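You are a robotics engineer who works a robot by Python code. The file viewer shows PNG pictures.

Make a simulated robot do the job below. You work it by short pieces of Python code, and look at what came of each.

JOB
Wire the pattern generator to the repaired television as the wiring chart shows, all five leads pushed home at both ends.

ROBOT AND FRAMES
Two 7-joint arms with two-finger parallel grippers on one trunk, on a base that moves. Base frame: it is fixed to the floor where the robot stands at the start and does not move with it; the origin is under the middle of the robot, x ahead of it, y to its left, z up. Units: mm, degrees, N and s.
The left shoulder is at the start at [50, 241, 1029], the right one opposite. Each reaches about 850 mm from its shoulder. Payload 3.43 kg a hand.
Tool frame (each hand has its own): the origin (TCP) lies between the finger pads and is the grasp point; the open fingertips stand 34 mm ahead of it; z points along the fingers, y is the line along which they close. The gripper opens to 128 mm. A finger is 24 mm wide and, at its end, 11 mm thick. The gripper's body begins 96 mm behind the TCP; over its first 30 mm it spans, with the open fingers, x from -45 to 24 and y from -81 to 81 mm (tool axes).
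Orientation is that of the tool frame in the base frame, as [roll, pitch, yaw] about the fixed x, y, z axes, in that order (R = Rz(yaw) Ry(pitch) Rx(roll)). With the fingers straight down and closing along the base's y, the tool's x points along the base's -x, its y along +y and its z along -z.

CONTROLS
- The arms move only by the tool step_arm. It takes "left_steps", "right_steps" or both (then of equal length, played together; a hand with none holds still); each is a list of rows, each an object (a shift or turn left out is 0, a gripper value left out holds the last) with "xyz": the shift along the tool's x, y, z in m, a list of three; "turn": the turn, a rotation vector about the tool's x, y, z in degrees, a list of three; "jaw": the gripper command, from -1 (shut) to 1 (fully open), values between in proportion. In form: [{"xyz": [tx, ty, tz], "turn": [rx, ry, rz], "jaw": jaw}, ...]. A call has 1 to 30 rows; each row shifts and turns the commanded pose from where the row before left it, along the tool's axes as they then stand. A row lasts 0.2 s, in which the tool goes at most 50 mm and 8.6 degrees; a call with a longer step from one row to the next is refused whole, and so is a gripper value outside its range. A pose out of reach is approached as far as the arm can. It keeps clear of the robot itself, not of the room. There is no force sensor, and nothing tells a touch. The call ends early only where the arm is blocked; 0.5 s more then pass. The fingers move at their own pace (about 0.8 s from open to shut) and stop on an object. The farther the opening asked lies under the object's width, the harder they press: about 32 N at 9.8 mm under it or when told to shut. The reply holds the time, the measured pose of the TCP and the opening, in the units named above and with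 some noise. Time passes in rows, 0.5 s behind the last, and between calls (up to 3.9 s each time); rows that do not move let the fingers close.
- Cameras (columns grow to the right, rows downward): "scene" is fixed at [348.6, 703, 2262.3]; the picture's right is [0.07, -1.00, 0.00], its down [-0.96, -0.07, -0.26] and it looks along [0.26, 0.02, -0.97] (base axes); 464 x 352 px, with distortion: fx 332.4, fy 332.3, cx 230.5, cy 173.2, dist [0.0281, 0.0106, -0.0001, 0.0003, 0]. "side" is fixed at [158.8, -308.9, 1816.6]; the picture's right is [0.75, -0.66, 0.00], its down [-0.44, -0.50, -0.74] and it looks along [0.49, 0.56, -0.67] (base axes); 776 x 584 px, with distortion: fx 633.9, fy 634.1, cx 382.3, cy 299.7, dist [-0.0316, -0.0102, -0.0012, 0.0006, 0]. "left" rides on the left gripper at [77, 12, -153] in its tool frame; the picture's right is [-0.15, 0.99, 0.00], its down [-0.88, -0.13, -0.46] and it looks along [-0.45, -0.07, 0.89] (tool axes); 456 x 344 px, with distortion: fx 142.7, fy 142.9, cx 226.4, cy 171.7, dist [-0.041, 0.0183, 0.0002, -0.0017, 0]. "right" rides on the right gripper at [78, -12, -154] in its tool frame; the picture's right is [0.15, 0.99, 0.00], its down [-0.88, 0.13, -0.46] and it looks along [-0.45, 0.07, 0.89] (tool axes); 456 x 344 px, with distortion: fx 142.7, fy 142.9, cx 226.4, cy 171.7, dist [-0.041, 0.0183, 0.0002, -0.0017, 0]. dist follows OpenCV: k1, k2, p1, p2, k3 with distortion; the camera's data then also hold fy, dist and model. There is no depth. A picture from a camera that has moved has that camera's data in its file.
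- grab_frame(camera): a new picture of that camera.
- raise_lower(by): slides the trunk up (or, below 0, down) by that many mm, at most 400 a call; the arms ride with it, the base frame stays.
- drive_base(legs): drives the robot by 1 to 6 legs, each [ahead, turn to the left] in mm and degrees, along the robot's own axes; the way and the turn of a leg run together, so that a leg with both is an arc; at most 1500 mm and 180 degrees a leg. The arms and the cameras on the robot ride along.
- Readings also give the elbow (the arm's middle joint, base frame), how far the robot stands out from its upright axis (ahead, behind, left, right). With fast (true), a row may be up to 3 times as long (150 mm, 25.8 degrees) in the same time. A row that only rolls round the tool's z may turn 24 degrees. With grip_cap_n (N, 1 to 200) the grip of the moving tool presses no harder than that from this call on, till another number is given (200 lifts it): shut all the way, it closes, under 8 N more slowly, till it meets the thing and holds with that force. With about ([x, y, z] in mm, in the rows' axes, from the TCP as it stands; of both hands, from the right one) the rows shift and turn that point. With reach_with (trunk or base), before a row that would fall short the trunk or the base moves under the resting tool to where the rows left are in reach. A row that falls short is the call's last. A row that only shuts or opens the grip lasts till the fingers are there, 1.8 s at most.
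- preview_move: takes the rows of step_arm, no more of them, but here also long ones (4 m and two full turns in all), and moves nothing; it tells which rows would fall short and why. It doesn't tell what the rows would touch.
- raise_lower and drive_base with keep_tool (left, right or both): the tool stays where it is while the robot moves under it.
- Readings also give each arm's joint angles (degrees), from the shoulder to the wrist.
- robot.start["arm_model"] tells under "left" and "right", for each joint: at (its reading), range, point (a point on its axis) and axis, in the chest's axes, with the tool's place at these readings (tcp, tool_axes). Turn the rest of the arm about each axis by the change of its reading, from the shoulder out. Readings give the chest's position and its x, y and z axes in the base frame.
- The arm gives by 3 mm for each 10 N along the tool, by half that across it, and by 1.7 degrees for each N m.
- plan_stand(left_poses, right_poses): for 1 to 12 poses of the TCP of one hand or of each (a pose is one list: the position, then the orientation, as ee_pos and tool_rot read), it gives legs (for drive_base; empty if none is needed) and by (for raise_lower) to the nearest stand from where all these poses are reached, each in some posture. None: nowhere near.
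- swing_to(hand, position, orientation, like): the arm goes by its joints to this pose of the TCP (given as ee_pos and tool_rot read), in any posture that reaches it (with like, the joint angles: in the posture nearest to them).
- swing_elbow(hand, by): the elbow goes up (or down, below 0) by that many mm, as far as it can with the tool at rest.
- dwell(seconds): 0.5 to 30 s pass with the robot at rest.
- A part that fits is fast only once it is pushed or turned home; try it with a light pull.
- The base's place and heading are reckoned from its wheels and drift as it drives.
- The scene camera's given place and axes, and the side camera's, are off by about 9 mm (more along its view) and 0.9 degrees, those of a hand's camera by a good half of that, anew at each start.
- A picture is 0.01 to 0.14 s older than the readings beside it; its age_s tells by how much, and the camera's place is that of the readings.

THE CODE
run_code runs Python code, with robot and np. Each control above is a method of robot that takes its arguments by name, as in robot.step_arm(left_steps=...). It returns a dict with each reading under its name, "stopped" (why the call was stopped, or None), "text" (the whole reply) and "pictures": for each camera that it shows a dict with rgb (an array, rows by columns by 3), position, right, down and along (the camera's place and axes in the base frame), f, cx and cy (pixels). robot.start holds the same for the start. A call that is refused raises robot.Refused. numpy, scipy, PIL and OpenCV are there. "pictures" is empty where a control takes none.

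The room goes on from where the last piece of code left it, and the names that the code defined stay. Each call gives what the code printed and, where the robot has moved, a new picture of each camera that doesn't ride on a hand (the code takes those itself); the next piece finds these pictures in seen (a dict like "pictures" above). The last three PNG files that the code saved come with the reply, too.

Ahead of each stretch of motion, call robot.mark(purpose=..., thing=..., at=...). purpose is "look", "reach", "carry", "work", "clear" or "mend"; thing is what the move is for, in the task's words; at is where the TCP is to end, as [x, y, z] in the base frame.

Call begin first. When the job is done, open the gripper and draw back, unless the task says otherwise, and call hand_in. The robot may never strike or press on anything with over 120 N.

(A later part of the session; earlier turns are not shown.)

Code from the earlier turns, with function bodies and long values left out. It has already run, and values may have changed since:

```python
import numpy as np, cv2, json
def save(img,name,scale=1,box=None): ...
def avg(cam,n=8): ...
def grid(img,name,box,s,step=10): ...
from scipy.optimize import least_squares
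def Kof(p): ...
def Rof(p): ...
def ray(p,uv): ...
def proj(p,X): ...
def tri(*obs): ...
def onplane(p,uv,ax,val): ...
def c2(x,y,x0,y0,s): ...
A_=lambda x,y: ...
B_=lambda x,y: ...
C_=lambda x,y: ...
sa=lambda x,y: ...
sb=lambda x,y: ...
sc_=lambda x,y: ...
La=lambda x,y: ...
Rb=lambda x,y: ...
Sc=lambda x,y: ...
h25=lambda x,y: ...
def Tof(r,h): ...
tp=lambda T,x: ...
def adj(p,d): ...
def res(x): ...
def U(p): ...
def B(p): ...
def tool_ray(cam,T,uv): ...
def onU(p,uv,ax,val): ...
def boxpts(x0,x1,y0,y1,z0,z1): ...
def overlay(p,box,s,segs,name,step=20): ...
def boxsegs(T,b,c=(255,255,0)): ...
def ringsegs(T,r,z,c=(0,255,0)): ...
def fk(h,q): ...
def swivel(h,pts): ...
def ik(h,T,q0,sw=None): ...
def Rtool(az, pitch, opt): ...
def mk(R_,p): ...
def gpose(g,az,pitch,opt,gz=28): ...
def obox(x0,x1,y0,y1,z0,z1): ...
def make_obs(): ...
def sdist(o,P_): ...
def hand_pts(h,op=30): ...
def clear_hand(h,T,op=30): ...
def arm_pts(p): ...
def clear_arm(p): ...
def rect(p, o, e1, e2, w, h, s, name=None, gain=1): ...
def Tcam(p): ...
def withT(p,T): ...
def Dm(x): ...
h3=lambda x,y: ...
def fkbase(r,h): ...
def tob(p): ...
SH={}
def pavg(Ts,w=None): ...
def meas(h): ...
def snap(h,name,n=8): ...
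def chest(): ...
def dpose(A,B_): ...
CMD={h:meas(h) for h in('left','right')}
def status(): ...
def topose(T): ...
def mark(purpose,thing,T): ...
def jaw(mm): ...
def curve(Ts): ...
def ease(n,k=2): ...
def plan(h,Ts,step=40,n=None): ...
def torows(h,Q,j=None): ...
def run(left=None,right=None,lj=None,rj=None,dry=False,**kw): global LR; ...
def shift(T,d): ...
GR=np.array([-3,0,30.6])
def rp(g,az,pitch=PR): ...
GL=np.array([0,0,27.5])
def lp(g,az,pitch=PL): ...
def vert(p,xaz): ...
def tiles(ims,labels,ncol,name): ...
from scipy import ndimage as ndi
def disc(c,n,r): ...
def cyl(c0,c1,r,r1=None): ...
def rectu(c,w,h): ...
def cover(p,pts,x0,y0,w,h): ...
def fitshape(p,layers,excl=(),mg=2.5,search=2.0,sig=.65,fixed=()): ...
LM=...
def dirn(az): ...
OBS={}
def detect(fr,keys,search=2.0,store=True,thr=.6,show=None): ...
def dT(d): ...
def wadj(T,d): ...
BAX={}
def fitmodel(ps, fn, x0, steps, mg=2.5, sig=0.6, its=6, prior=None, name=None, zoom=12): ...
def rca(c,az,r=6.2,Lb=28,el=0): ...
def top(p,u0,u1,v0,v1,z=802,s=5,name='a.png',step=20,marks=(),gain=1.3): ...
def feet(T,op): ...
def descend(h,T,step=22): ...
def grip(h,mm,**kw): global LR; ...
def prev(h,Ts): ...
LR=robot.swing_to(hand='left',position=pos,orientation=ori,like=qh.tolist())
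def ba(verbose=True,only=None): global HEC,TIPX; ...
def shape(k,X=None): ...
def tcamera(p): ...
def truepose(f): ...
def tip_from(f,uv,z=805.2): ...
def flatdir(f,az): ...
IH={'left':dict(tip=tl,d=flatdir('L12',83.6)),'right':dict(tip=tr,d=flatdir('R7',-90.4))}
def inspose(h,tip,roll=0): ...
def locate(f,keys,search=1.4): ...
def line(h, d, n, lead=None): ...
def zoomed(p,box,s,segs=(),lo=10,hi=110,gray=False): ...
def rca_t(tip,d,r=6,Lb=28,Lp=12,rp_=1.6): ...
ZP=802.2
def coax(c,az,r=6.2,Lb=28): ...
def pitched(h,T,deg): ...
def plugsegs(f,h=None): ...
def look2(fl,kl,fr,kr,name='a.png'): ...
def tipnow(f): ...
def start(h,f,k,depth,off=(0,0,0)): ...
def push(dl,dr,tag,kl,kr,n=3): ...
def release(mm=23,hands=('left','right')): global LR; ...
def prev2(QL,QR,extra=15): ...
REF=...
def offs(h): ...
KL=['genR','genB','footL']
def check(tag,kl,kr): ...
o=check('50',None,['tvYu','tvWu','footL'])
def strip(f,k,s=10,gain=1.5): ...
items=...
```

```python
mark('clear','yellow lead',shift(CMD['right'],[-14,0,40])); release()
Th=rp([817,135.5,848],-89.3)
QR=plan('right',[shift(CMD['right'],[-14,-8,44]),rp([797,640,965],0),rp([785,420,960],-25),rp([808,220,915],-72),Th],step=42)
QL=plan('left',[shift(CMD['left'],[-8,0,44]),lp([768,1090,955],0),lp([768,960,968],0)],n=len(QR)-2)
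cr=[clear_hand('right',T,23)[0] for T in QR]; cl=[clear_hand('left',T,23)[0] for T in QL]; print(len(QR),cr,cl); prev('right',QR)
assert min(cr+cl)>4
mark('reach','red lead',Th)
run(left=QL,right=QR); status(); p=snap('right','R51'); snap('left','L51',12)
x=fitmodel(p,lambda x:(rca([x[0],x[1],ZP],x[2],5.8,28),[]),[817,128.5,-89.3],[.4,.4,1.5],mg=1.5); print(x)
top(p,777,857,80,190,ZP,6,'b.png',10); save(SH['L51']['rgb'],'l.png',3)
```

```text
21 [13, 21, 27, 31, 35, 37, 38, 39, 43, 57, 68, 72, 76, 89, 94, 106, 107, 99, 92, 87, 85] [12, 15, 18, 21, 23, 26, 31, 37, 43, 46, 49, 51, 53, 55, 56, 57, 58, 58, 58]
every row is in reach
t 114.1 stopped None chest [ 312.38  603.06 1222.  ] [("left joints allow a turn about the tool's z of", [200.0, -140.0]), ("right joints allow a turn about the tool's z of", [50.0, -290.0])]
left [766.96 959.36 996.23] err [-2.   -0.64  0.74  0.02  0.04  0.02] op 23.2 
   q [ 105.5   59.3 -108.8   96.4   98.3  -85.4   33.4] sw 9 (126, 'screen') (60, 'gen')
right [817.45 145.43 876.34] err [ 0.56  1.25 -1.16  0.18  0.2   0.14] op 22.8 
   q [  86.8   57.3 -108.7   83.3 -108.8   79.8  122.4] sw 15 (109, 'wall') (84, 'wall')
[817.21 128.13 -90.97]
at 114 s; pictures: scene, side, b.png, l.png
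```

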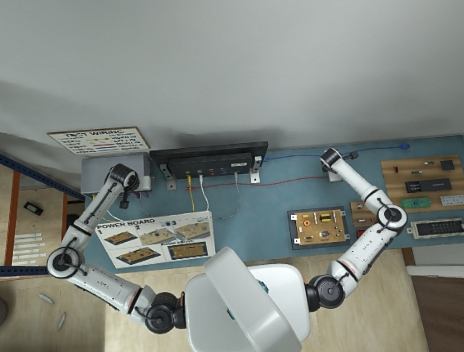

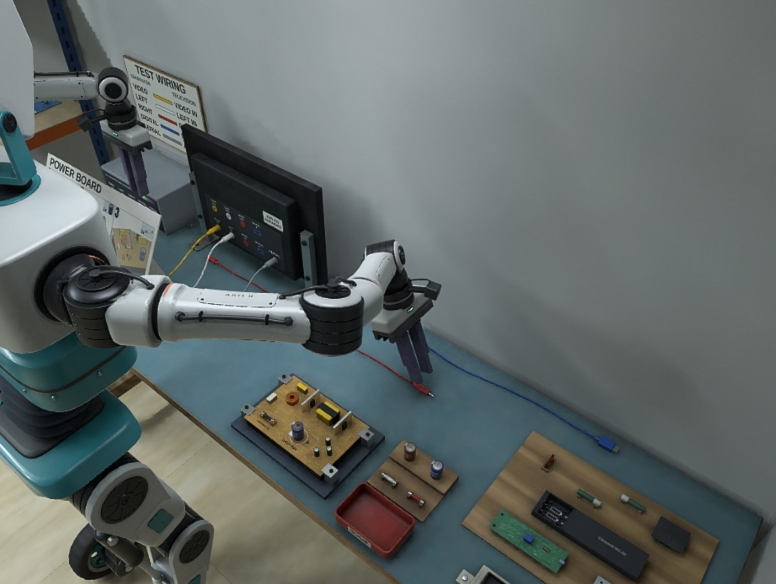

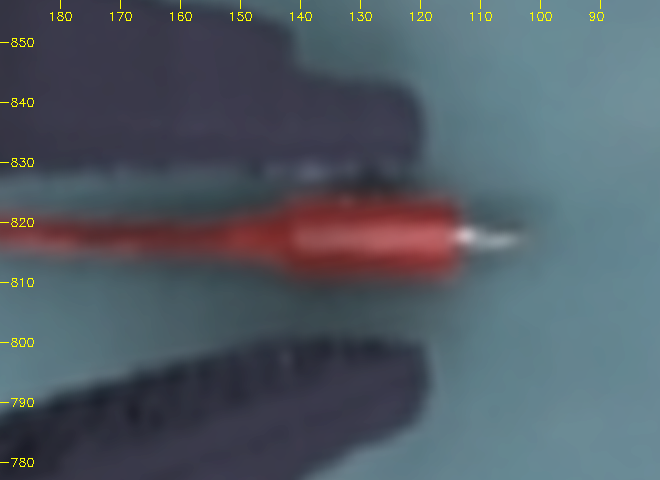

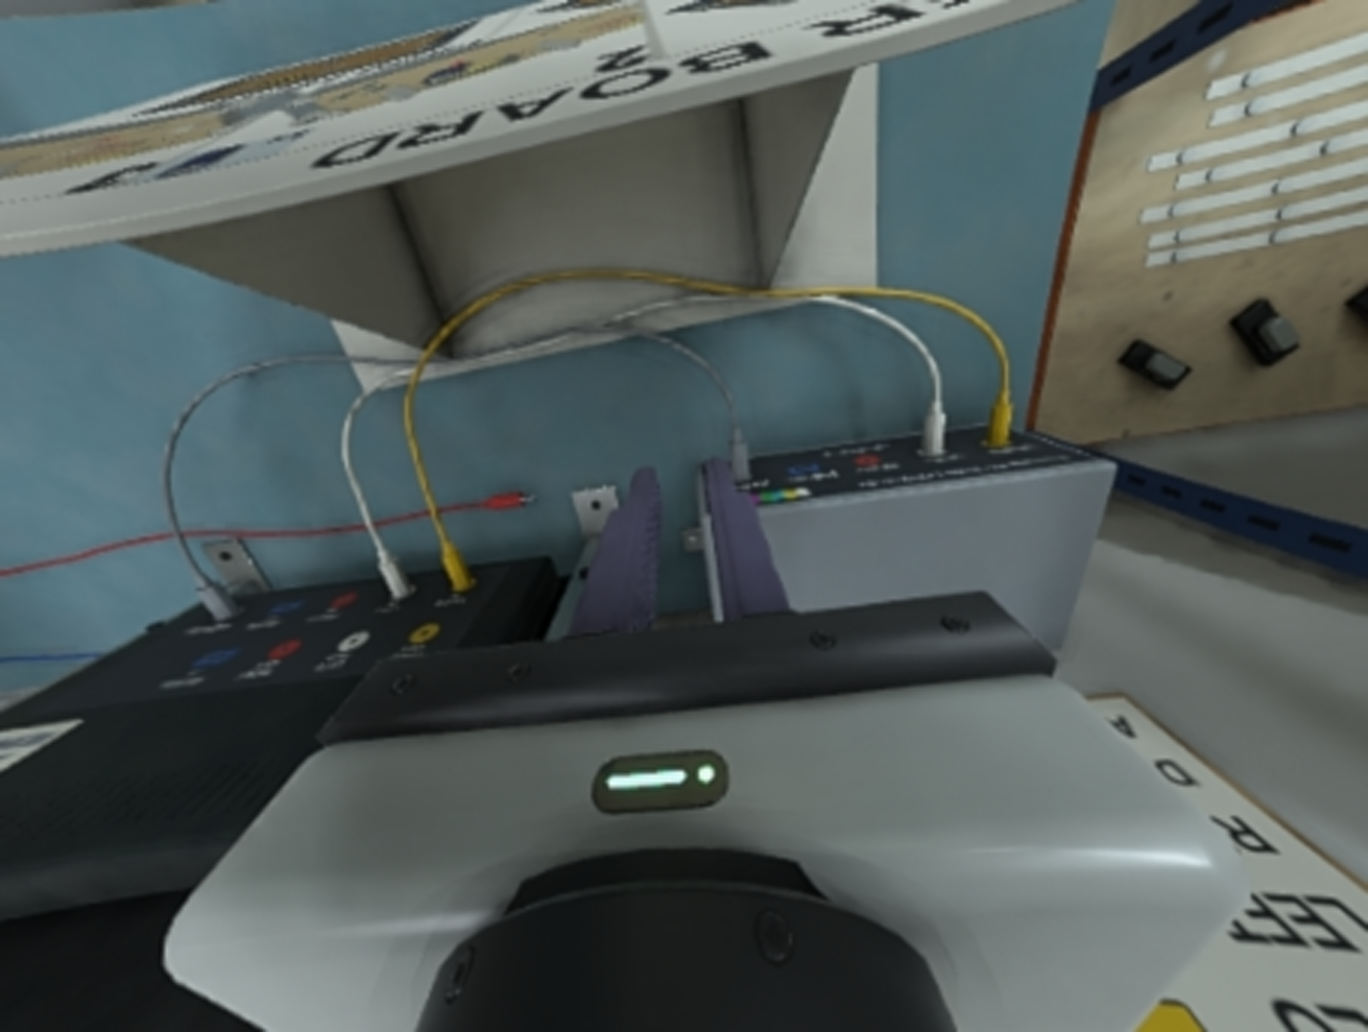

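```python
Tg=rp([816.9,133.8,804.0],-90); mark('reach','red lead',Tg)
run(right=descend('right',Tg)); snap('right','R52',10); print(meas('right')[:3,3])
assert abs(meas('right')[2,3]-835.8)<1.5
grip('right',0); snap('right','R53',12); print(meas('right')[:3,3],LR['right_opening'])
assert 10<LR['right_opening']<11.6
QL=plan('left',[lp([766,790,985],8),lp([756,620,972],46),lp([760,500,885],74)],n=19)
QR=plan('right',[rp([795,120,860],-86),rp([622,-58,1060],-78)],n=17)
print(len(QL),[clear_hand('left',T,24)[0] for T in QL]); prev('left',QL); prev('right',QR)
mark('carry','red lead',QR[-1])
run(left=QL,right=QR); status(); p=snap('left','L54'); snap('right','R54')
tiles([zoomed(SH[f],(210,130,242,178),12,[],10,220) for f in('R52','R53','R54','R41')],['']*4,4,'a.png')
save(p['rgb'],'l.png',2.5); top(p,710,830,440,560,ZP,6,'b.png',10)
```

```text
[817.18 142.33 836.75]
[817.45 143.73 836.33] 10.7
19 [60, 59, 53, 47, 49, 50, 49, 49, 48, 47, 44, 41, 36, 30, 21, 19, 18, 17, 17]
every row is in reach
every row is in reach
t 120.5 stopped None chest [ 312.28  601.86 1222.1 ] [("left joints allow a turn about the tool's z of", [320.0, -30.0]), ("right joints allow a turn about the tool's z of", [100.0, -240.0])]
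left [759.72 501.95 913.84] err [-0.54  1.03  1.36  0.05 -0.13  0.29] op 23.2 
   q [  93.4  -10.8 -109.7   66.3  102.6  -71.2  146.9] sw 19 (78, 'housing') (18, 'housing')
right [ 620.15  -48.42 1089.73] err [-0.05  1.09  0.23  0.08  0.11  0.05] op 10.6 
   q [ 110.7  105.   -89.7  103.2 -112.8  105.1   70.9] sw -17 (323, 'wall') (239, 'board')
at 120 s; pictures: scene, side, a.png, l.png, b.png
```

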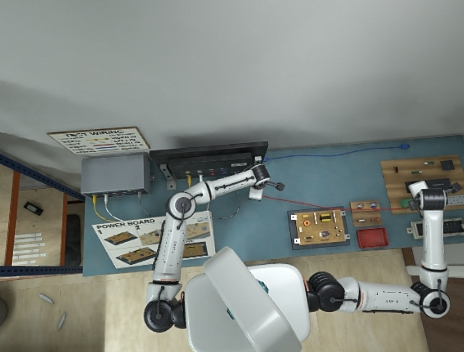

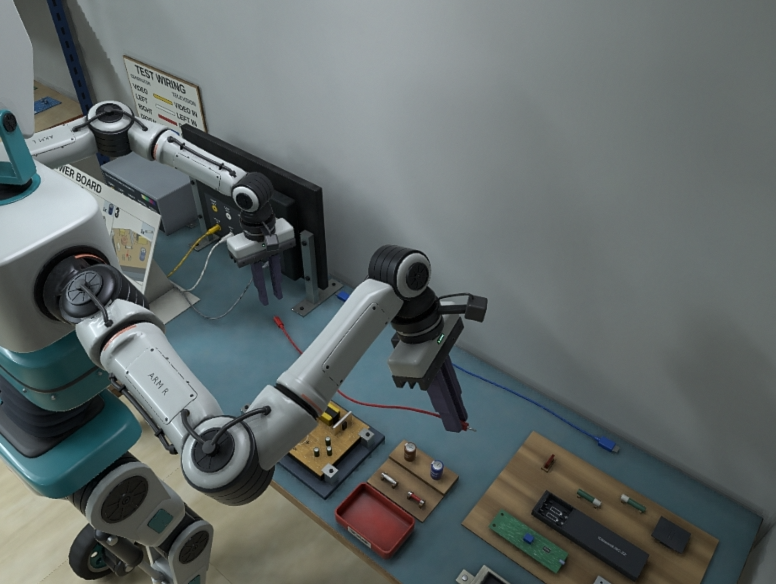

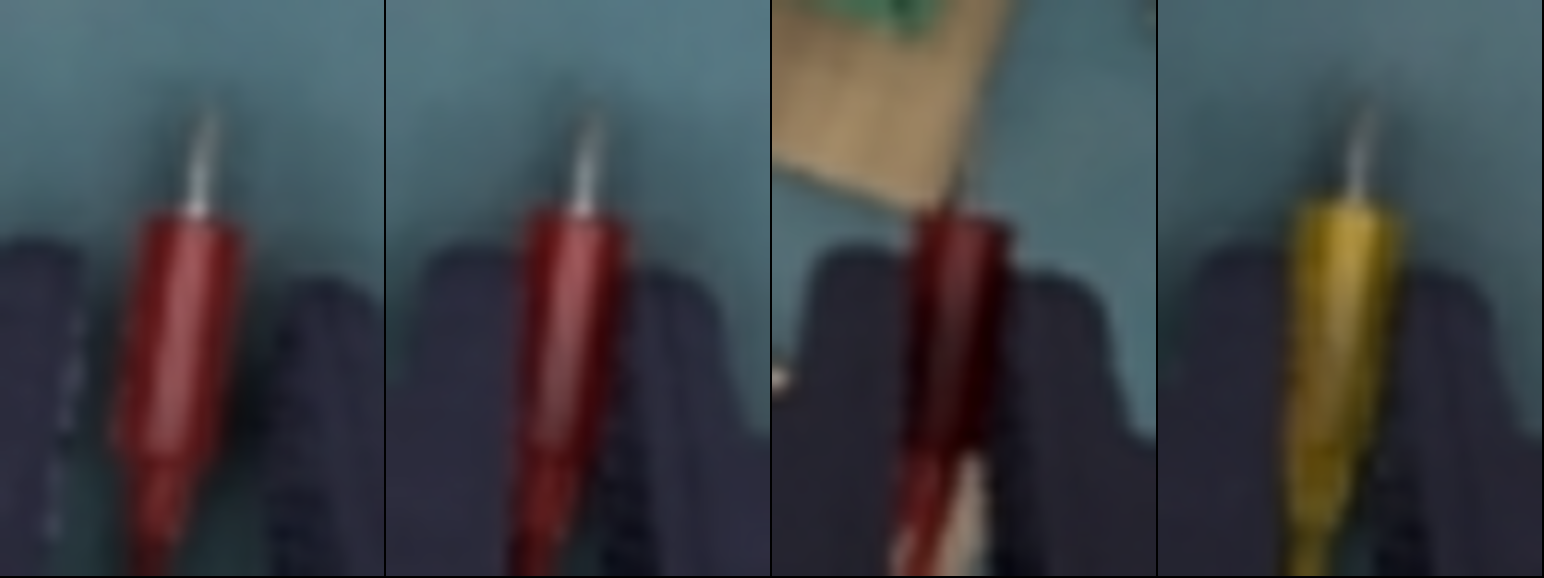

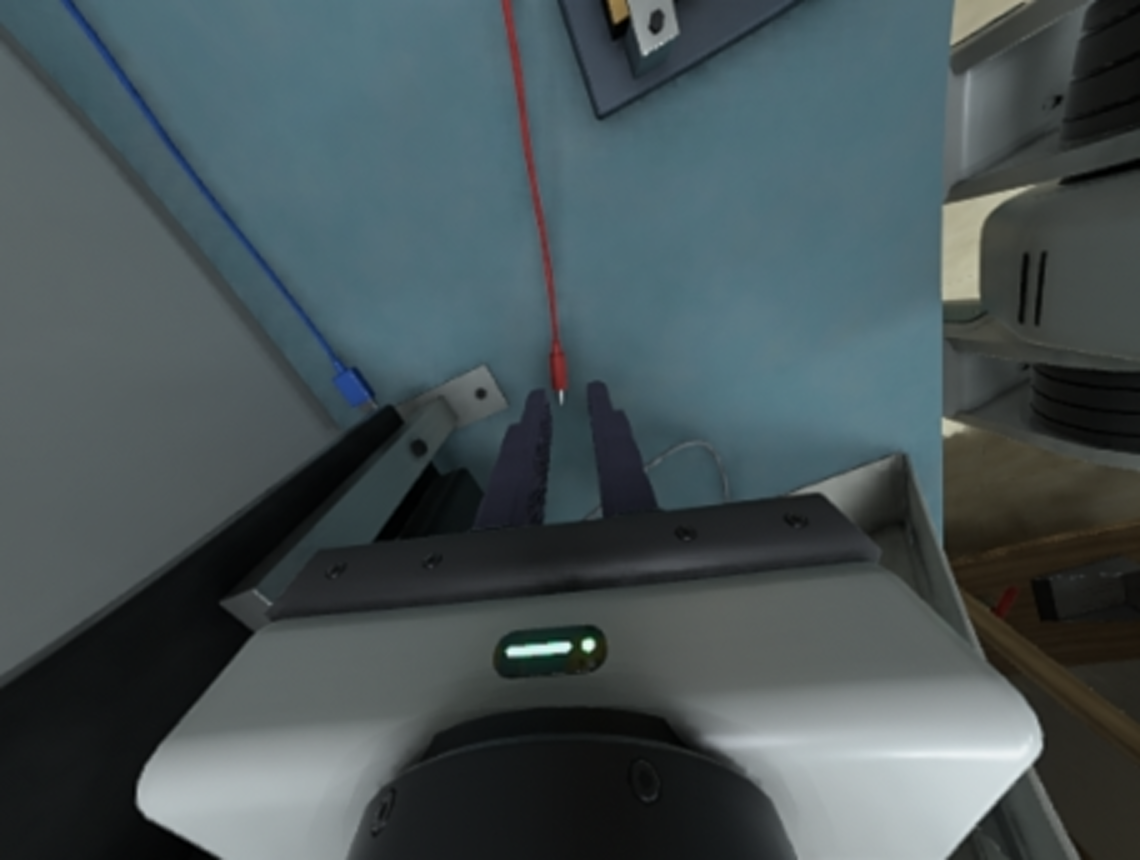

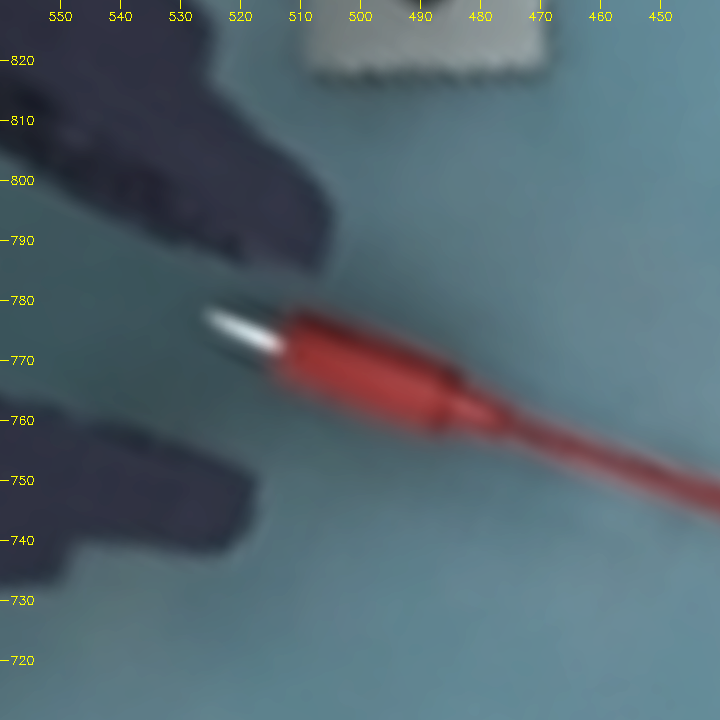

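```python
x=fitmodel(p,lambda x:(rca([x[0],x[1],ZP],x[2],5.8,28),[]),[767,497,71],[.4,.4,1.5],mg=1.5); print(x)
Tg=lp(np.array([x[0],x[1],804.0])-6*dirn(x[2])+[-.3,-.5,0],x[2]); Q=descend('left',Tg); print([clear_hand('left',T,24) for T in Q][-1])
t=robot.preview_move(left_steps=torows('left',Q))['text']; print(t); assert t.startswith('every') and clear_hand('left',Tg,24)[0]>8
mark('reach','red lead',Tg); AZL=x[2]
run(left=Q); status(); snap('left','L55',12)
if abs(meas('left')[2,3]-833.6)<1.5:
    grip('left',0); print(meas('left')[:3,3],LR['left_opening']); snap('left','L56',12)
    for f in('L55','L56'): detect(f,['footR'],search=1.4)
    tiles([zoomed(SH[f],(212,145,244,190),14,[],10,200) for f in('L55','L56','L44')],['']*3,3,'a.png')
```

```text
[767.16 497.94  70.66]
(21, 'housing')
every row is in reach
t 122.1 stopped None chest [ 311.53  604.01 1222.2 ] [("left joints allow a turn about the tool's z of", [310.0, -30.0])]
left [764.96 493.04 833.33] err [-0.23  0.35  1.85 -0.09  0.05  0.12] op 22.8 
   q [  83.9  -16.1 -115.4   54.7  100.8  -65.8  138.5] sw 19 (40, 'housing') (20, 'housing')
right [ 620.46  -48.81 1089.62] err [ 0.26  0.7   0.13  0.03 -0.03 -0.  ] op 10.6 
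   q [ 110.7  104.9  -89.6  103.2 -112.8  105.2   70.8] sw -17 (324, 'wall') (239, 'board')
[765.6  491.53 833.33] 10.7
at 123 s; pictures: scene, side, a.png
```

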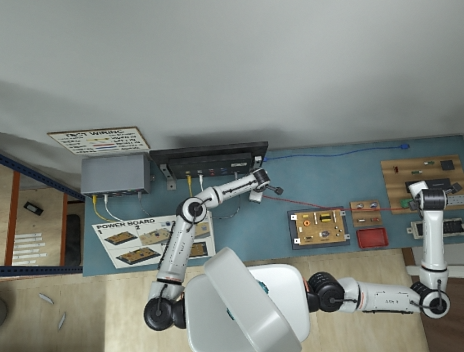

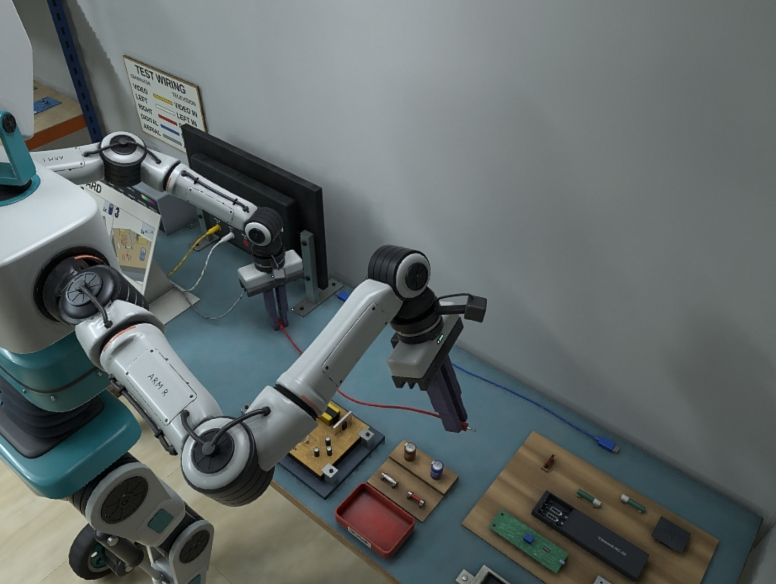

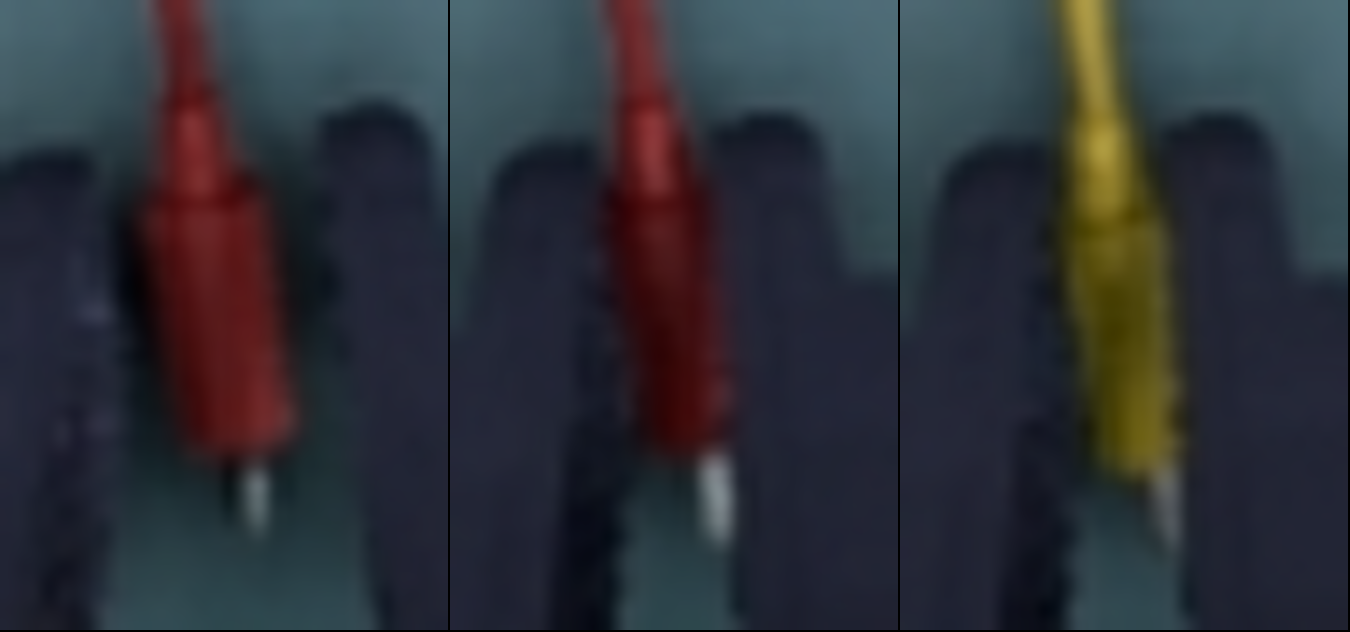

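```python
dl=flatdir('L56',AZL); dr=flatdir('R53',-90)
REF['left'].append(('L49',IH['left']['tip'].copy(),'genY')); REF['right'].append(('R50',IH['right']['tip'].copy(),'tvYl'))
IH['left']=dict(tip=np.array([-34.43,.35,30.72])-.6*dl,d=dl); IH['right']=dict(tip=np.array([28.25,.45,47.62])-2.0*dr,d=dr); print(IH)
oL=offs('left'); oR=offs('right')
TLp=shift(pitched('left',inspose('left',LM['genR']+oL-[5,0,0]),.4),[1,1.,0]); TRp=shift(inspose('right',LM['tvRl']+oR-[5,0,0]),[.5,.5,-.3])
QL=plan('left',[lp([761,495,865],69),lp([752,600,968],36),lp([768,800,988],0),lp([767,1000,950],0),shift(TLp,[-3,-10,45]),TLp],step=40)
QR=plan('right',[rp([670,70,1050],-72),rp([735,290,1005],-42),rp([780,490,962],-6),shift(TRp,[-8,-60,50]),shift(TRp,[-3,-7,22]),TRp],n=len(QL))
print(len(QL),len(QR),[round(np.linalg.norm(tp(a,GL)-tp(b,GR))) for a,b in zip(QL,QR)])
cl=[clear_hand('left',T,12)[0] for T in QL]; cr=[clear_hand('right',T,12)[0] for T in QR]; print(cl,cr)
ok=prev2(QL,QR,24); KL=['genB','footL','tvYu','genY']
if ok and min(cl+cr)>10 and len(QL)<=30:
    mark('carry','red lead',TLp); run(left=QL,right=QR); status()
    o=check('57',['genB','footL'],['tvYu','tvWu','tvRu','tvBu','footL','footR']); print(LM['genR'],LM['tvRl'])
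    look2('L57','genR','R57','tvRl'); save(SH['L57']['rgb'],'l.png',2.5); save(SH['R57']['rgb'],'r.png',2.5)
```

```text
{'left': {'tip': array([-33.83,   0.35,  30.74]), 'd': array([-1.  ,  0.  , -0.03])}, 'right': {'tip': array([26.4 ,  0.45, 46.87]), 'd': array([0.93, 0.  , 0.38])}}
left seated offsets [[12.56, -0.14, -1.09], [7.82, -0.27, -1.15], [12.41, -0.46, -1.65]]
right seated offsets [[13.63, 0.18, -1.38], [9.95, 0.27, -1.07], [13.19, 0.48, -0.98]]
23 23 [606, 572, 529, 495, 471, 453, 439, 427, 422, 421, 424, 428, 430, 432, 435, 437, 438, 437, 438, 440, 425, 420, 418]
[22, 22, 24, 23, 23, 28, 37, 44, 48, 49, 51, 52, 54, 52, 49, 60, 55, 46, 37, 30, 22, 14, 17] [232, 218, 199, 185, 178, 171, 164, 157, 150, 145, 140, 124, 112, 98, 75, 57, 46, 40, 34, 30, 27, 24, 23]
every row is in reach
t 128.0 stopped None chest [ 312.61  602.62 1226.9 ] [("left joints allow a turn about the tool's z of", [180.0, -160.0]), ("right joints allow a turn about the tool's z of", [110.0, -270.0])]
left [ 772.5  1093.44  880.67] err [ 2.   -0.68 -1.67 -0.03 -0.22  0.05] op 10.7 
   q [  90.4   64.5 -111.3   77.1   95.3  -71.     9.8] sw 17 (49, 'sign') (19, 'sign')
right [801.75 678.89 924.89] err [ 0.25 -0.9   0.9   0.22  0.09  0.18] op 10.6 
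   q [  87.9    1.2 -102.7   86.1 -113.8   76.8   92.1] sw 8 (57, 'sign') (22, 'housing')
L57 ['footL'] tip [ 805.28 1093.54  849.21] err [ 1.65 -0.91 -1.64 -0.04 -0.21  0.01] op 10.7
R57 ['tvYu', 'tvWu', 'tvRu', 'tvBu', 'footL', 'footR'] tip [843.9  679.   891.08] err [ 0.38 -0.59  0.67  0.23  0.09  0.16] op 10.6
[ 807.51 1093.74  852.09] [848.07 678.51 891.99]
at 128 s; pictures: scene, side, a.png, l.png, r.png
```

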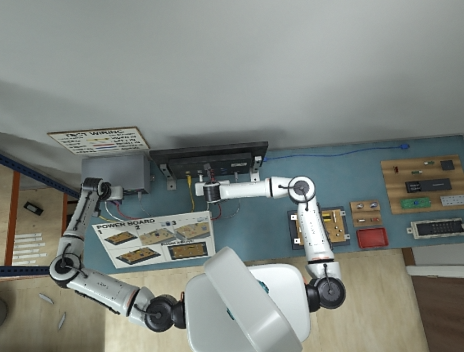

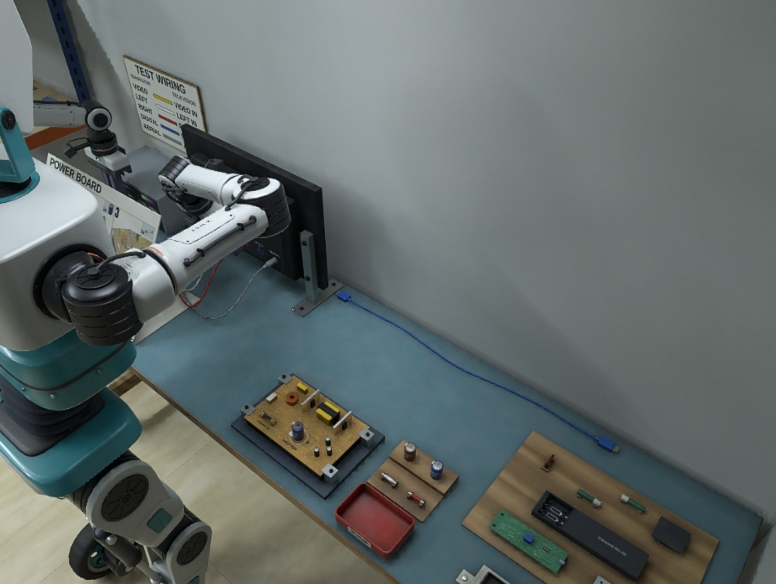

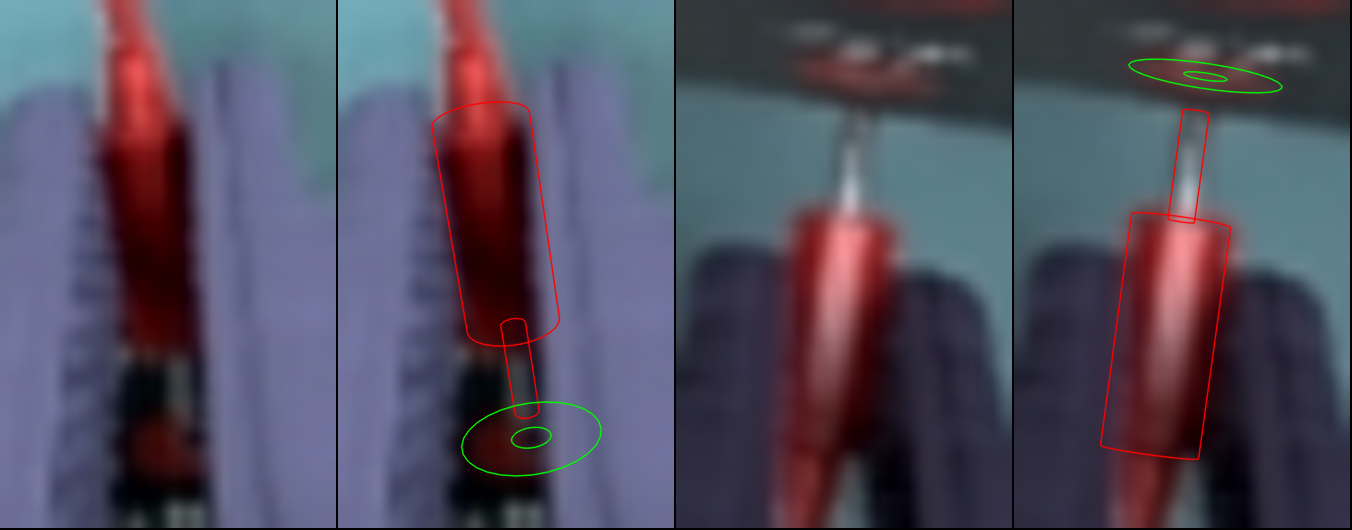

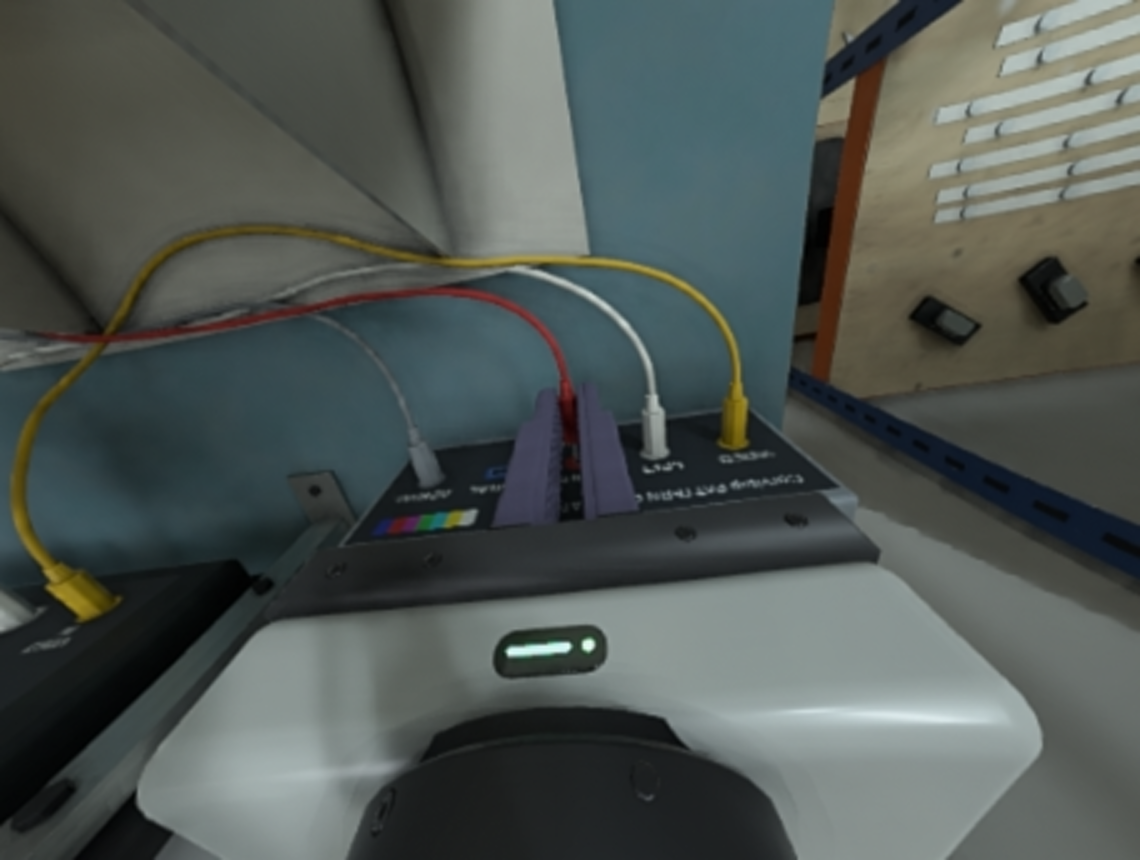

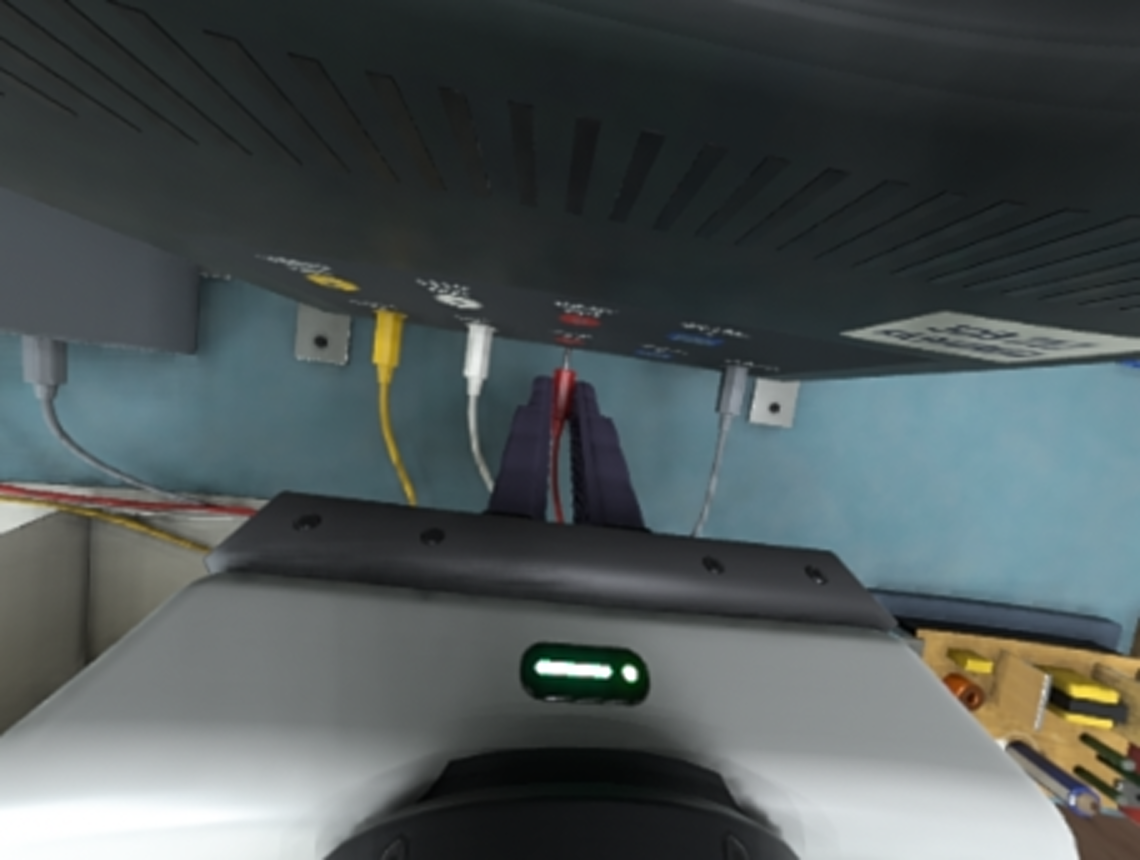

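```python
PT={}
def addpatch(k,f0,vc,zc,w,h):
    X=np.array([LM['genW'][0],vc,zc]); LM[k]=X.copy(); PT[k]=(rect(SH[f0],X+[0,w/2,h/2],[0,-1,0],[0,0,-1],w,h,2).astype(float),w,h)
def matchpatch(f,k,store=True):
    T0,w,h=PT[k]; X=LM[k]; m=6; big=rect(SH[f],X+[0,w/2+m,h/2+m],[0,-1,0],[0,0,-1],w+2*m,h+2*m,2).astype(np.float32)
    big=cv2.GaussianBlur(big,(0,0),1.5); T1=cv2.GaussianBlur(T0,(0,0),1.5); yy,xx=np.mgrid[0:T0.shape[0],0:T0.shape[1]]
    def r(d):
        I=np.stack([ndi.map_coordinates(big[...,c],[yy+2*m+2*d[1],xx+2*m+2*d[0]],order=3,mode='nearest') for c in range(3)],-1)
        a=I-I.mean((0,1)); b=T1-T1.mean((0,1)); return (a/np.linalg.norm(a)-b/np.linalg.norm(b)).ravel()
    s=least_squares(lambda d:r(d-10),[10.,10.],diff_step=.005); d=s.x-10; ncc=1-s.cost
    if store and ncc>.8 and np.abs(d).max()<4: OBS[f,k]=proj(SH[f],X+[0,-d[0],-d[1]])
    return d.round(2).tolist(),round(ncc,2)
rect(SH['L17'],[LM['genW'][0],1240,920],[0,-1,0],[0,0,-1],290,130,4,'b.png',gain=1.6)
addpatch('pbar','L17',1009,895.5,66,20); addpatch('ptxt','L17',1190,895.5,42,18); addpatch('pvid','L17',1190,869.5,38,14); addpatch('paer','L17',998,869.5,42,14)
for f in('L14','L15','L16','L17','L18','L19','L20','L21','L22','L57'): print(f,[matchpatch(f,k) for k in PT])
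for f in('L45','L47','L49'): print(f,[matchpatch(f,k) for k in('pbar','paer')])
for f in('L33','L36','L38'): print(f,[matchpatch(f,k) for k in('ptxt','pvid')])
ba(False); print(BAX['L57'],tipnow('L57'),LM['genR'],[LM[k] for k in PT]); offs('left'); offs('right'); look2('L57','genR','R57','tvRl')
```

```text
L14 [([-0.13, 0.07], np.float64(0.99)), ([-0.44, -0.24], np.float64(0.89)), ([0.06, 0.0], np.float64(0.9)), ([-0.1, -0.21], np.float64(0.95))]
L15 [([0.15, 0.18], np.float64(1.0)), ([0.81, -0.02], np.float64(0.95)), ([0.37, 0.2], np.float64(0.96)), ([0.66, 0.2], np.float64(0.96))]
L16 [([-0.02, 0.23], np.float64(1.0)), ([0.11, 0.45], np.float64(0.96)), ([-0.53, 1.58], np.float64(0.86)), ([-0.46, 0.13], np.float64(0.89))]
L17 [([0.0, 0.0], np.float64(1.0)), ([0.0, 0.0], np.float64(1.0)), ([-0.03, 0.01], np.float64(1.0)), ([0.01, 0.01], np.float64(1.0))]
L18 [([-0.09, -0.06], np.float64(1.0)), ([0.12, -0.37], np.float64(0.98)), ([0.28, -0.22], np.float64(0.8)), ([0.04, -0.18], np.float64(0.97))]
L19 [([0.02, 0.05], np.float64(0.99)), ([0.39, -0.43], np.float64(0.87)), ([0.74, -0.8], np.float64(0.88)), ([0.64, -0.33], np.float64(0.89))]
L20 [([0.02, 0.21], np.float64(0.99)), ([0.08, 0.03], np.float64(0.89)), ([-0.68, 0.66], np.float64(0.81)), ([0.51, 0.25], np.float64(0.93))]
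L21 [([0.01, 0.19], np.float64(0.99)), ([0.07, 0.0], np.float64(0.89)), ([-0.68, 0.68], np.float64(0.8)), ([0.58, 0.24], np.float64(0.93))]
L22 [([0.09, 0.26], np.float64(1.0)), ([0.46, 0.37], np.float64(0.85)), ([0.25, 0.48], np.float64(0.93)), ([-0.49, 0.07], np.float64(0.97))]
L57 [([-0.3, -0.43], np.float64(0.99)), ([0.17, -0.8], np.float64(0.94)), ([0.29, -0.73], np.float64(0.84)), ([-1.05, -0.72], np.float64(0.98))]
L45 [([-0.33, 0.27], np.float64(0.98)), ([0.32, 0.15], np.float64(0.93))]
L47 [([-0.53, 0.02], np.float64(0.98)), ([-0.2, -0.4], np.float64(0.94))]
L49 [([-0.17, 0.14], np.float64(0.98)), ([0.08, -0.19], np.float64(0.93))]
L33 [([-0.49, -0.08], np.float64(0.91)), ([-0.91, 0.42], np.float64(0.89))]
L36 [([-0.09, -0.42], np.float64(0.9)), ([0.26, -0.08], np.float64(0.89))]
L38 [([-0.63, 0.27], np.float64(0.91)), ([-0.66, 0.5], np.float64(0.87))]
cost 105.1 1312
outliers [('R13', 'redR', [0.9, 0.3]), ('R33', 'tvYu', [1.1, 0.1])]
[-0.71 -0.37 -0.05 -0.02  0.01 -0.02] [ 804.93 1093.41  849.13] [ 807.51 1093.73  852.11] [array([ 807.84, 1008.53,  894.84]), array([ 807.02, 1189.66,  896.2 ]), array([ 807.11, 1189.84,  869.87]), array([807.01, 998.56, 870.29])]
left seated offsets [[12.59, 0.03, -1.0], [7.84, -0.27, -1.17], [12.42, -0.41, -1.74]]
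right seated offsets [[13.63, 0.18, -1.43], [9.95, 0.28, -1.15], [13.19, 0.49, -1.06]]
at 128 s; pictures: b.png, a.png
```

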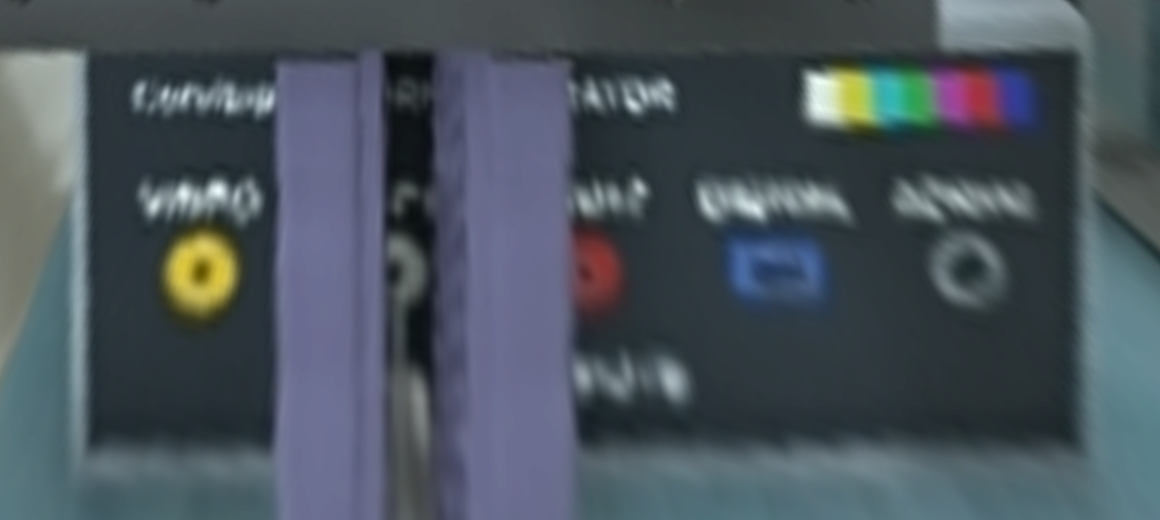

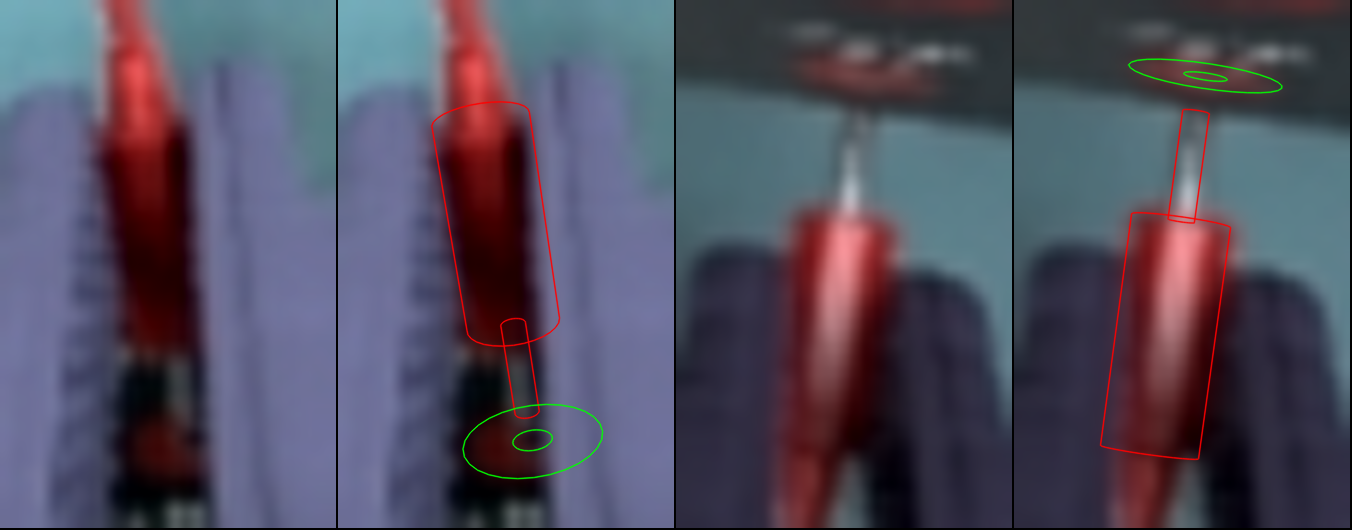

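```python
def check(tag,kl,kr):
    import io,contextlib
    fs=[(h,f,ks) for h,f,ks in(('left','L'+tag,kl),('right','R'+tag,kr)) if ks]
    for h,f,ks in fs:
        snap(h,f,10); detect(f,[k for k in ks if k not in PT],search=1.4,thr=.75)
        for k in ks:
            if k in PT: matchpatch(f,k)
    with contextlib.redirect_stdout(io.StringIO()): ba(False)
    for h,f,ks in fs: print(f,[k for g,k in OBS if g==f],'tip',tipnow(f),'err',dpose(CMD[h],truepose(f)),'op',LR[h+'_opening'])
    return {h:tipnow(f) for h,f,ks in fs}
KL=['footL','pbar','ptxt','pvid','paer']; KR=['tvYu','tvWu','tvRu','footL','footR']
QL=start('left','L57','genR',4.5,offs('left')); QR=start('right','R57','tvRl',4.5,offs('right'))
mark('work','red lead',QL[-1]); run(left=QL,right=QR)
o=check('58',KL,KR); dl_=o['left']-LM['genR']; dr_=o['right']-LM['tvRl']; print(dl_,dr_); look2('L58','genR','R58','tvRl')
if dl_[0]>1.7 and dr_[0]>2:
    bl,br=1.0,.4
    el=dpose(CMD['left'],truepose('L58'))[0]-bl; er=dpose(CMD['right'],truepose('R58'))[0]-br
    mark('work','red lead',shift(CMD['left'],[12.5-dl_[0]+7+el,0,0]))
    run(left=line('left',[12.5-dl_[0]+7+el,0,0],6),right=line('right',[13.4-dr_[0]+7.8+er,0,-1.8],6))
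    o=check('59',KL,['tvYu','tvWu','footL','footR']); print(o['left']-LM['genR'],o['right']-LM['tvRl']); look2('L59','genR','R59','tvRl','b.png')
```

```text
left seated offsets [[12.59, 0.03, -1.0], [7.84, -0.27, -1.17], [12.42, -0.41, -1.74]]
left correction [2.58 0.1  1.68]
right seated offsets [[13.63, 0.18, -1.43], [9.95, 0.28, -1.15], [13.19, 0.49, -1.06]]
right correction [ 4.17 -0.17 -0.29]
L58 ['footL', 'pbar', 'ptxt', 'pvid', 'paer'] tip [ 806.4  1094.08  852.97] err [-4.03 -0.44  0.74 -0.09  0.3  -0.  ] op 10.7
R58 ['tvYu', 'tvWu', 'tvRu', 'footL', 'footR'] tip [850.57 678.85 891.03] err [-1.52 -0.82  1.03  0.37  0.27  0.39] op 10.6
[-1.12  0.33  0.93] [ 2.49  0.33 -0.89]
at 130 s; pictures: scene, side, a.png
```

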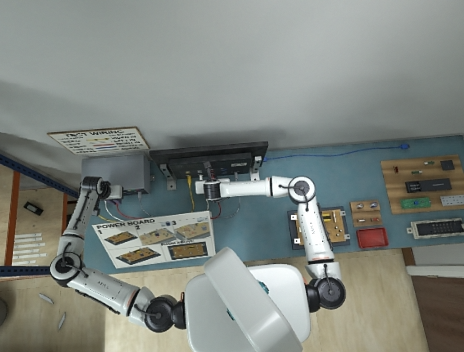

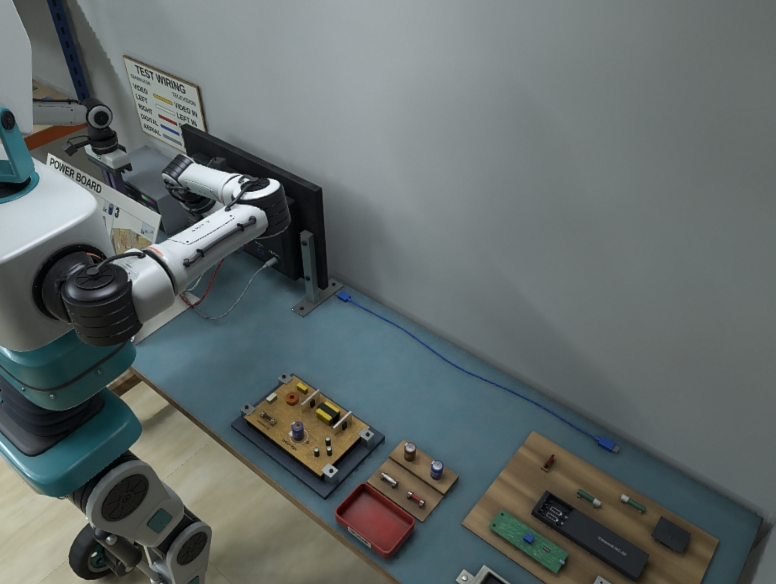

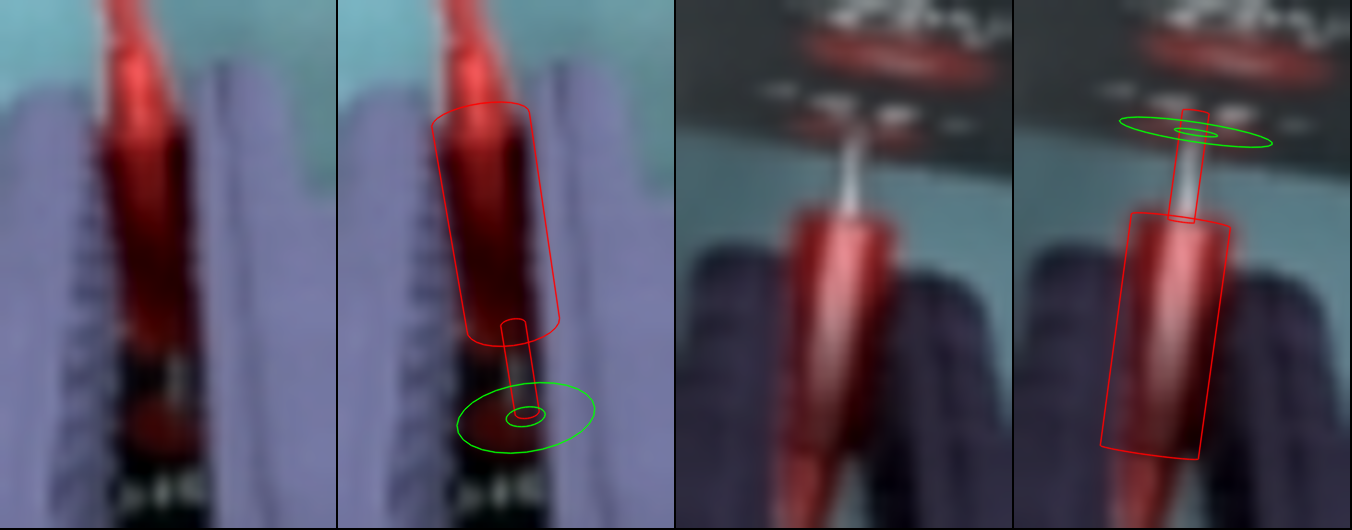

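```python
print(status())
print(CMD['left'],CMD['right'])
print(IH)
print(list(SH.keys())[-20:])
print(list(LM.keys()))
```

```text
t 129.7 stopped None chest [ 311.56  604.21 1226.6 ] [("left joints allow a turn about the tool's z of", [180.0, -160.0]), ("right joints allow a turn about the tool's z of", [110.0, -260.0])]
left [ 773.87 1093.97  884.87] err [-3.71 -0.25  0.86 -0.08  0.3  -0.01] op 10.7 
   q [  90.4   63.8 -110.8   75.9   95.8  -72.     9.1] sw 17 (52, 'sign') (20, 'sign')
right [808.44 679.37 924.49] err [-1.72 -0.25  0.79  0.37  0.27  0.41] op 10.6 
   q [  87.8    1.2 -102.5   84.5 -113.3   76.1   90.3] sw 8 (61, 'sign') (16, 'housing')
None
[[  -1.      0.     -0.03  777.58]
 [   0.      1.      0.   1094.22]
 [   0.03    0.     -1.    884.01]
 [   0.      0.      0.      1.  ]] [[  0.93   0.     0.38 810.16]
 [  0.    -1.     0.   679.62]
 [  0.38   0.    -0.93 923.7 ]
 [  0.     0.     0.     1.  ]]
{'left': {'tip': array([-33.83,   0.35,  30.74]), 'd': array([-1.  ,  0.  , -0.03])}, 'right': {'tip': array([26.4 ,  0.45, 46.87]), 'd': array([0.93, 0.  , 0.38])}}
['R46', 'L47', 'R47', 'L48', 'R48', 'L49', 'R49', 'R50', 'R51', 'L51', 'R52', 'R53', 'L54', 'R54', 'L55', 'L56', 'L57', 'R57', 'L58', 'R58']
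['footL', 'footR', 'tvYu', 'tvYl', 'tvWu', 'tvWl', 'tvRu', 'tvRl', 'tvBu', 'tvBl', 'tvA', 'redL', 'yelL', 'greyL', 'whiteL', 'redR', 'yelR', 'greyR', 'whiteR', 'brNL', 'brFL', 'brFR', 'screwL', 'brNR', 'genY', 'genW', 'genR', 'genB', 'genA', 'whiteL2', 'screwR', 'screwR2', 'screwL2', 'pbar', 'ptxt', 'pvid', 'paer']
at 130 s; pictures: none, as the robot has not moved
```

```python
ims=[]
for f in ['L57','L58']:
    ims+=[zoomed(SH[f],(210,143,248,197),10,s_,10,140) for s_ in([],plugsegs(f)+[(l,(0,255,0)) for l in shape('genR')[0]])]
tiles(ims,['L57','','L58',''],4,'a.png')
print(LM['genR'],LM['genW'],LM['genY'])
for f in ['L57','L58']: print(f,tipnow(f)-LM['genR'], dpose(SH[f]['cmd'],truepose(f)), dpose(SH[f]['cmd'],SH[f]['T']), SH[f]['cmd'][:3,3])
print(REF)
```

```text
[ 807.52 1093.74  852.04] [ 807.46 1141.71  852.05] [ 807.39 1189.68  852.06]
L57 [-2.58 -0.32 -2.9 ] [ 1.31 -1.03 -1.71 -0.05 -0.22  0.03] [ 2.   -0.68 -1.67 -0.03 -0.22  0.05] [ 770.5  1094.12  882.34]
L58 [-1.12  0.33  0.93] [-4.03 -0.44  0.74 -0.09  0.3  -0.  ] [-3.71 -0.25  0.86 -0.08  0.3  -0.01] [ 777.58 1094.22  884.01]
{'left': [('L22', [-34.43, 0.31, 30.72], 'genW'), ('L38', [-26.13, 0.3, 30.1], 'genA'), ('L49', array([-35.73,   0.35,  30.67]), 'genY')], 'right': [('R26', [28.25, 0.51, 47.62], 'tvWl'), ('R38', [22.7, 0.2, 45.27], 'tvA'), ('R50', array([27.74,  0.45, 47.41]), 'tvYl')]}
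at 130 s; pictures: a.png
```

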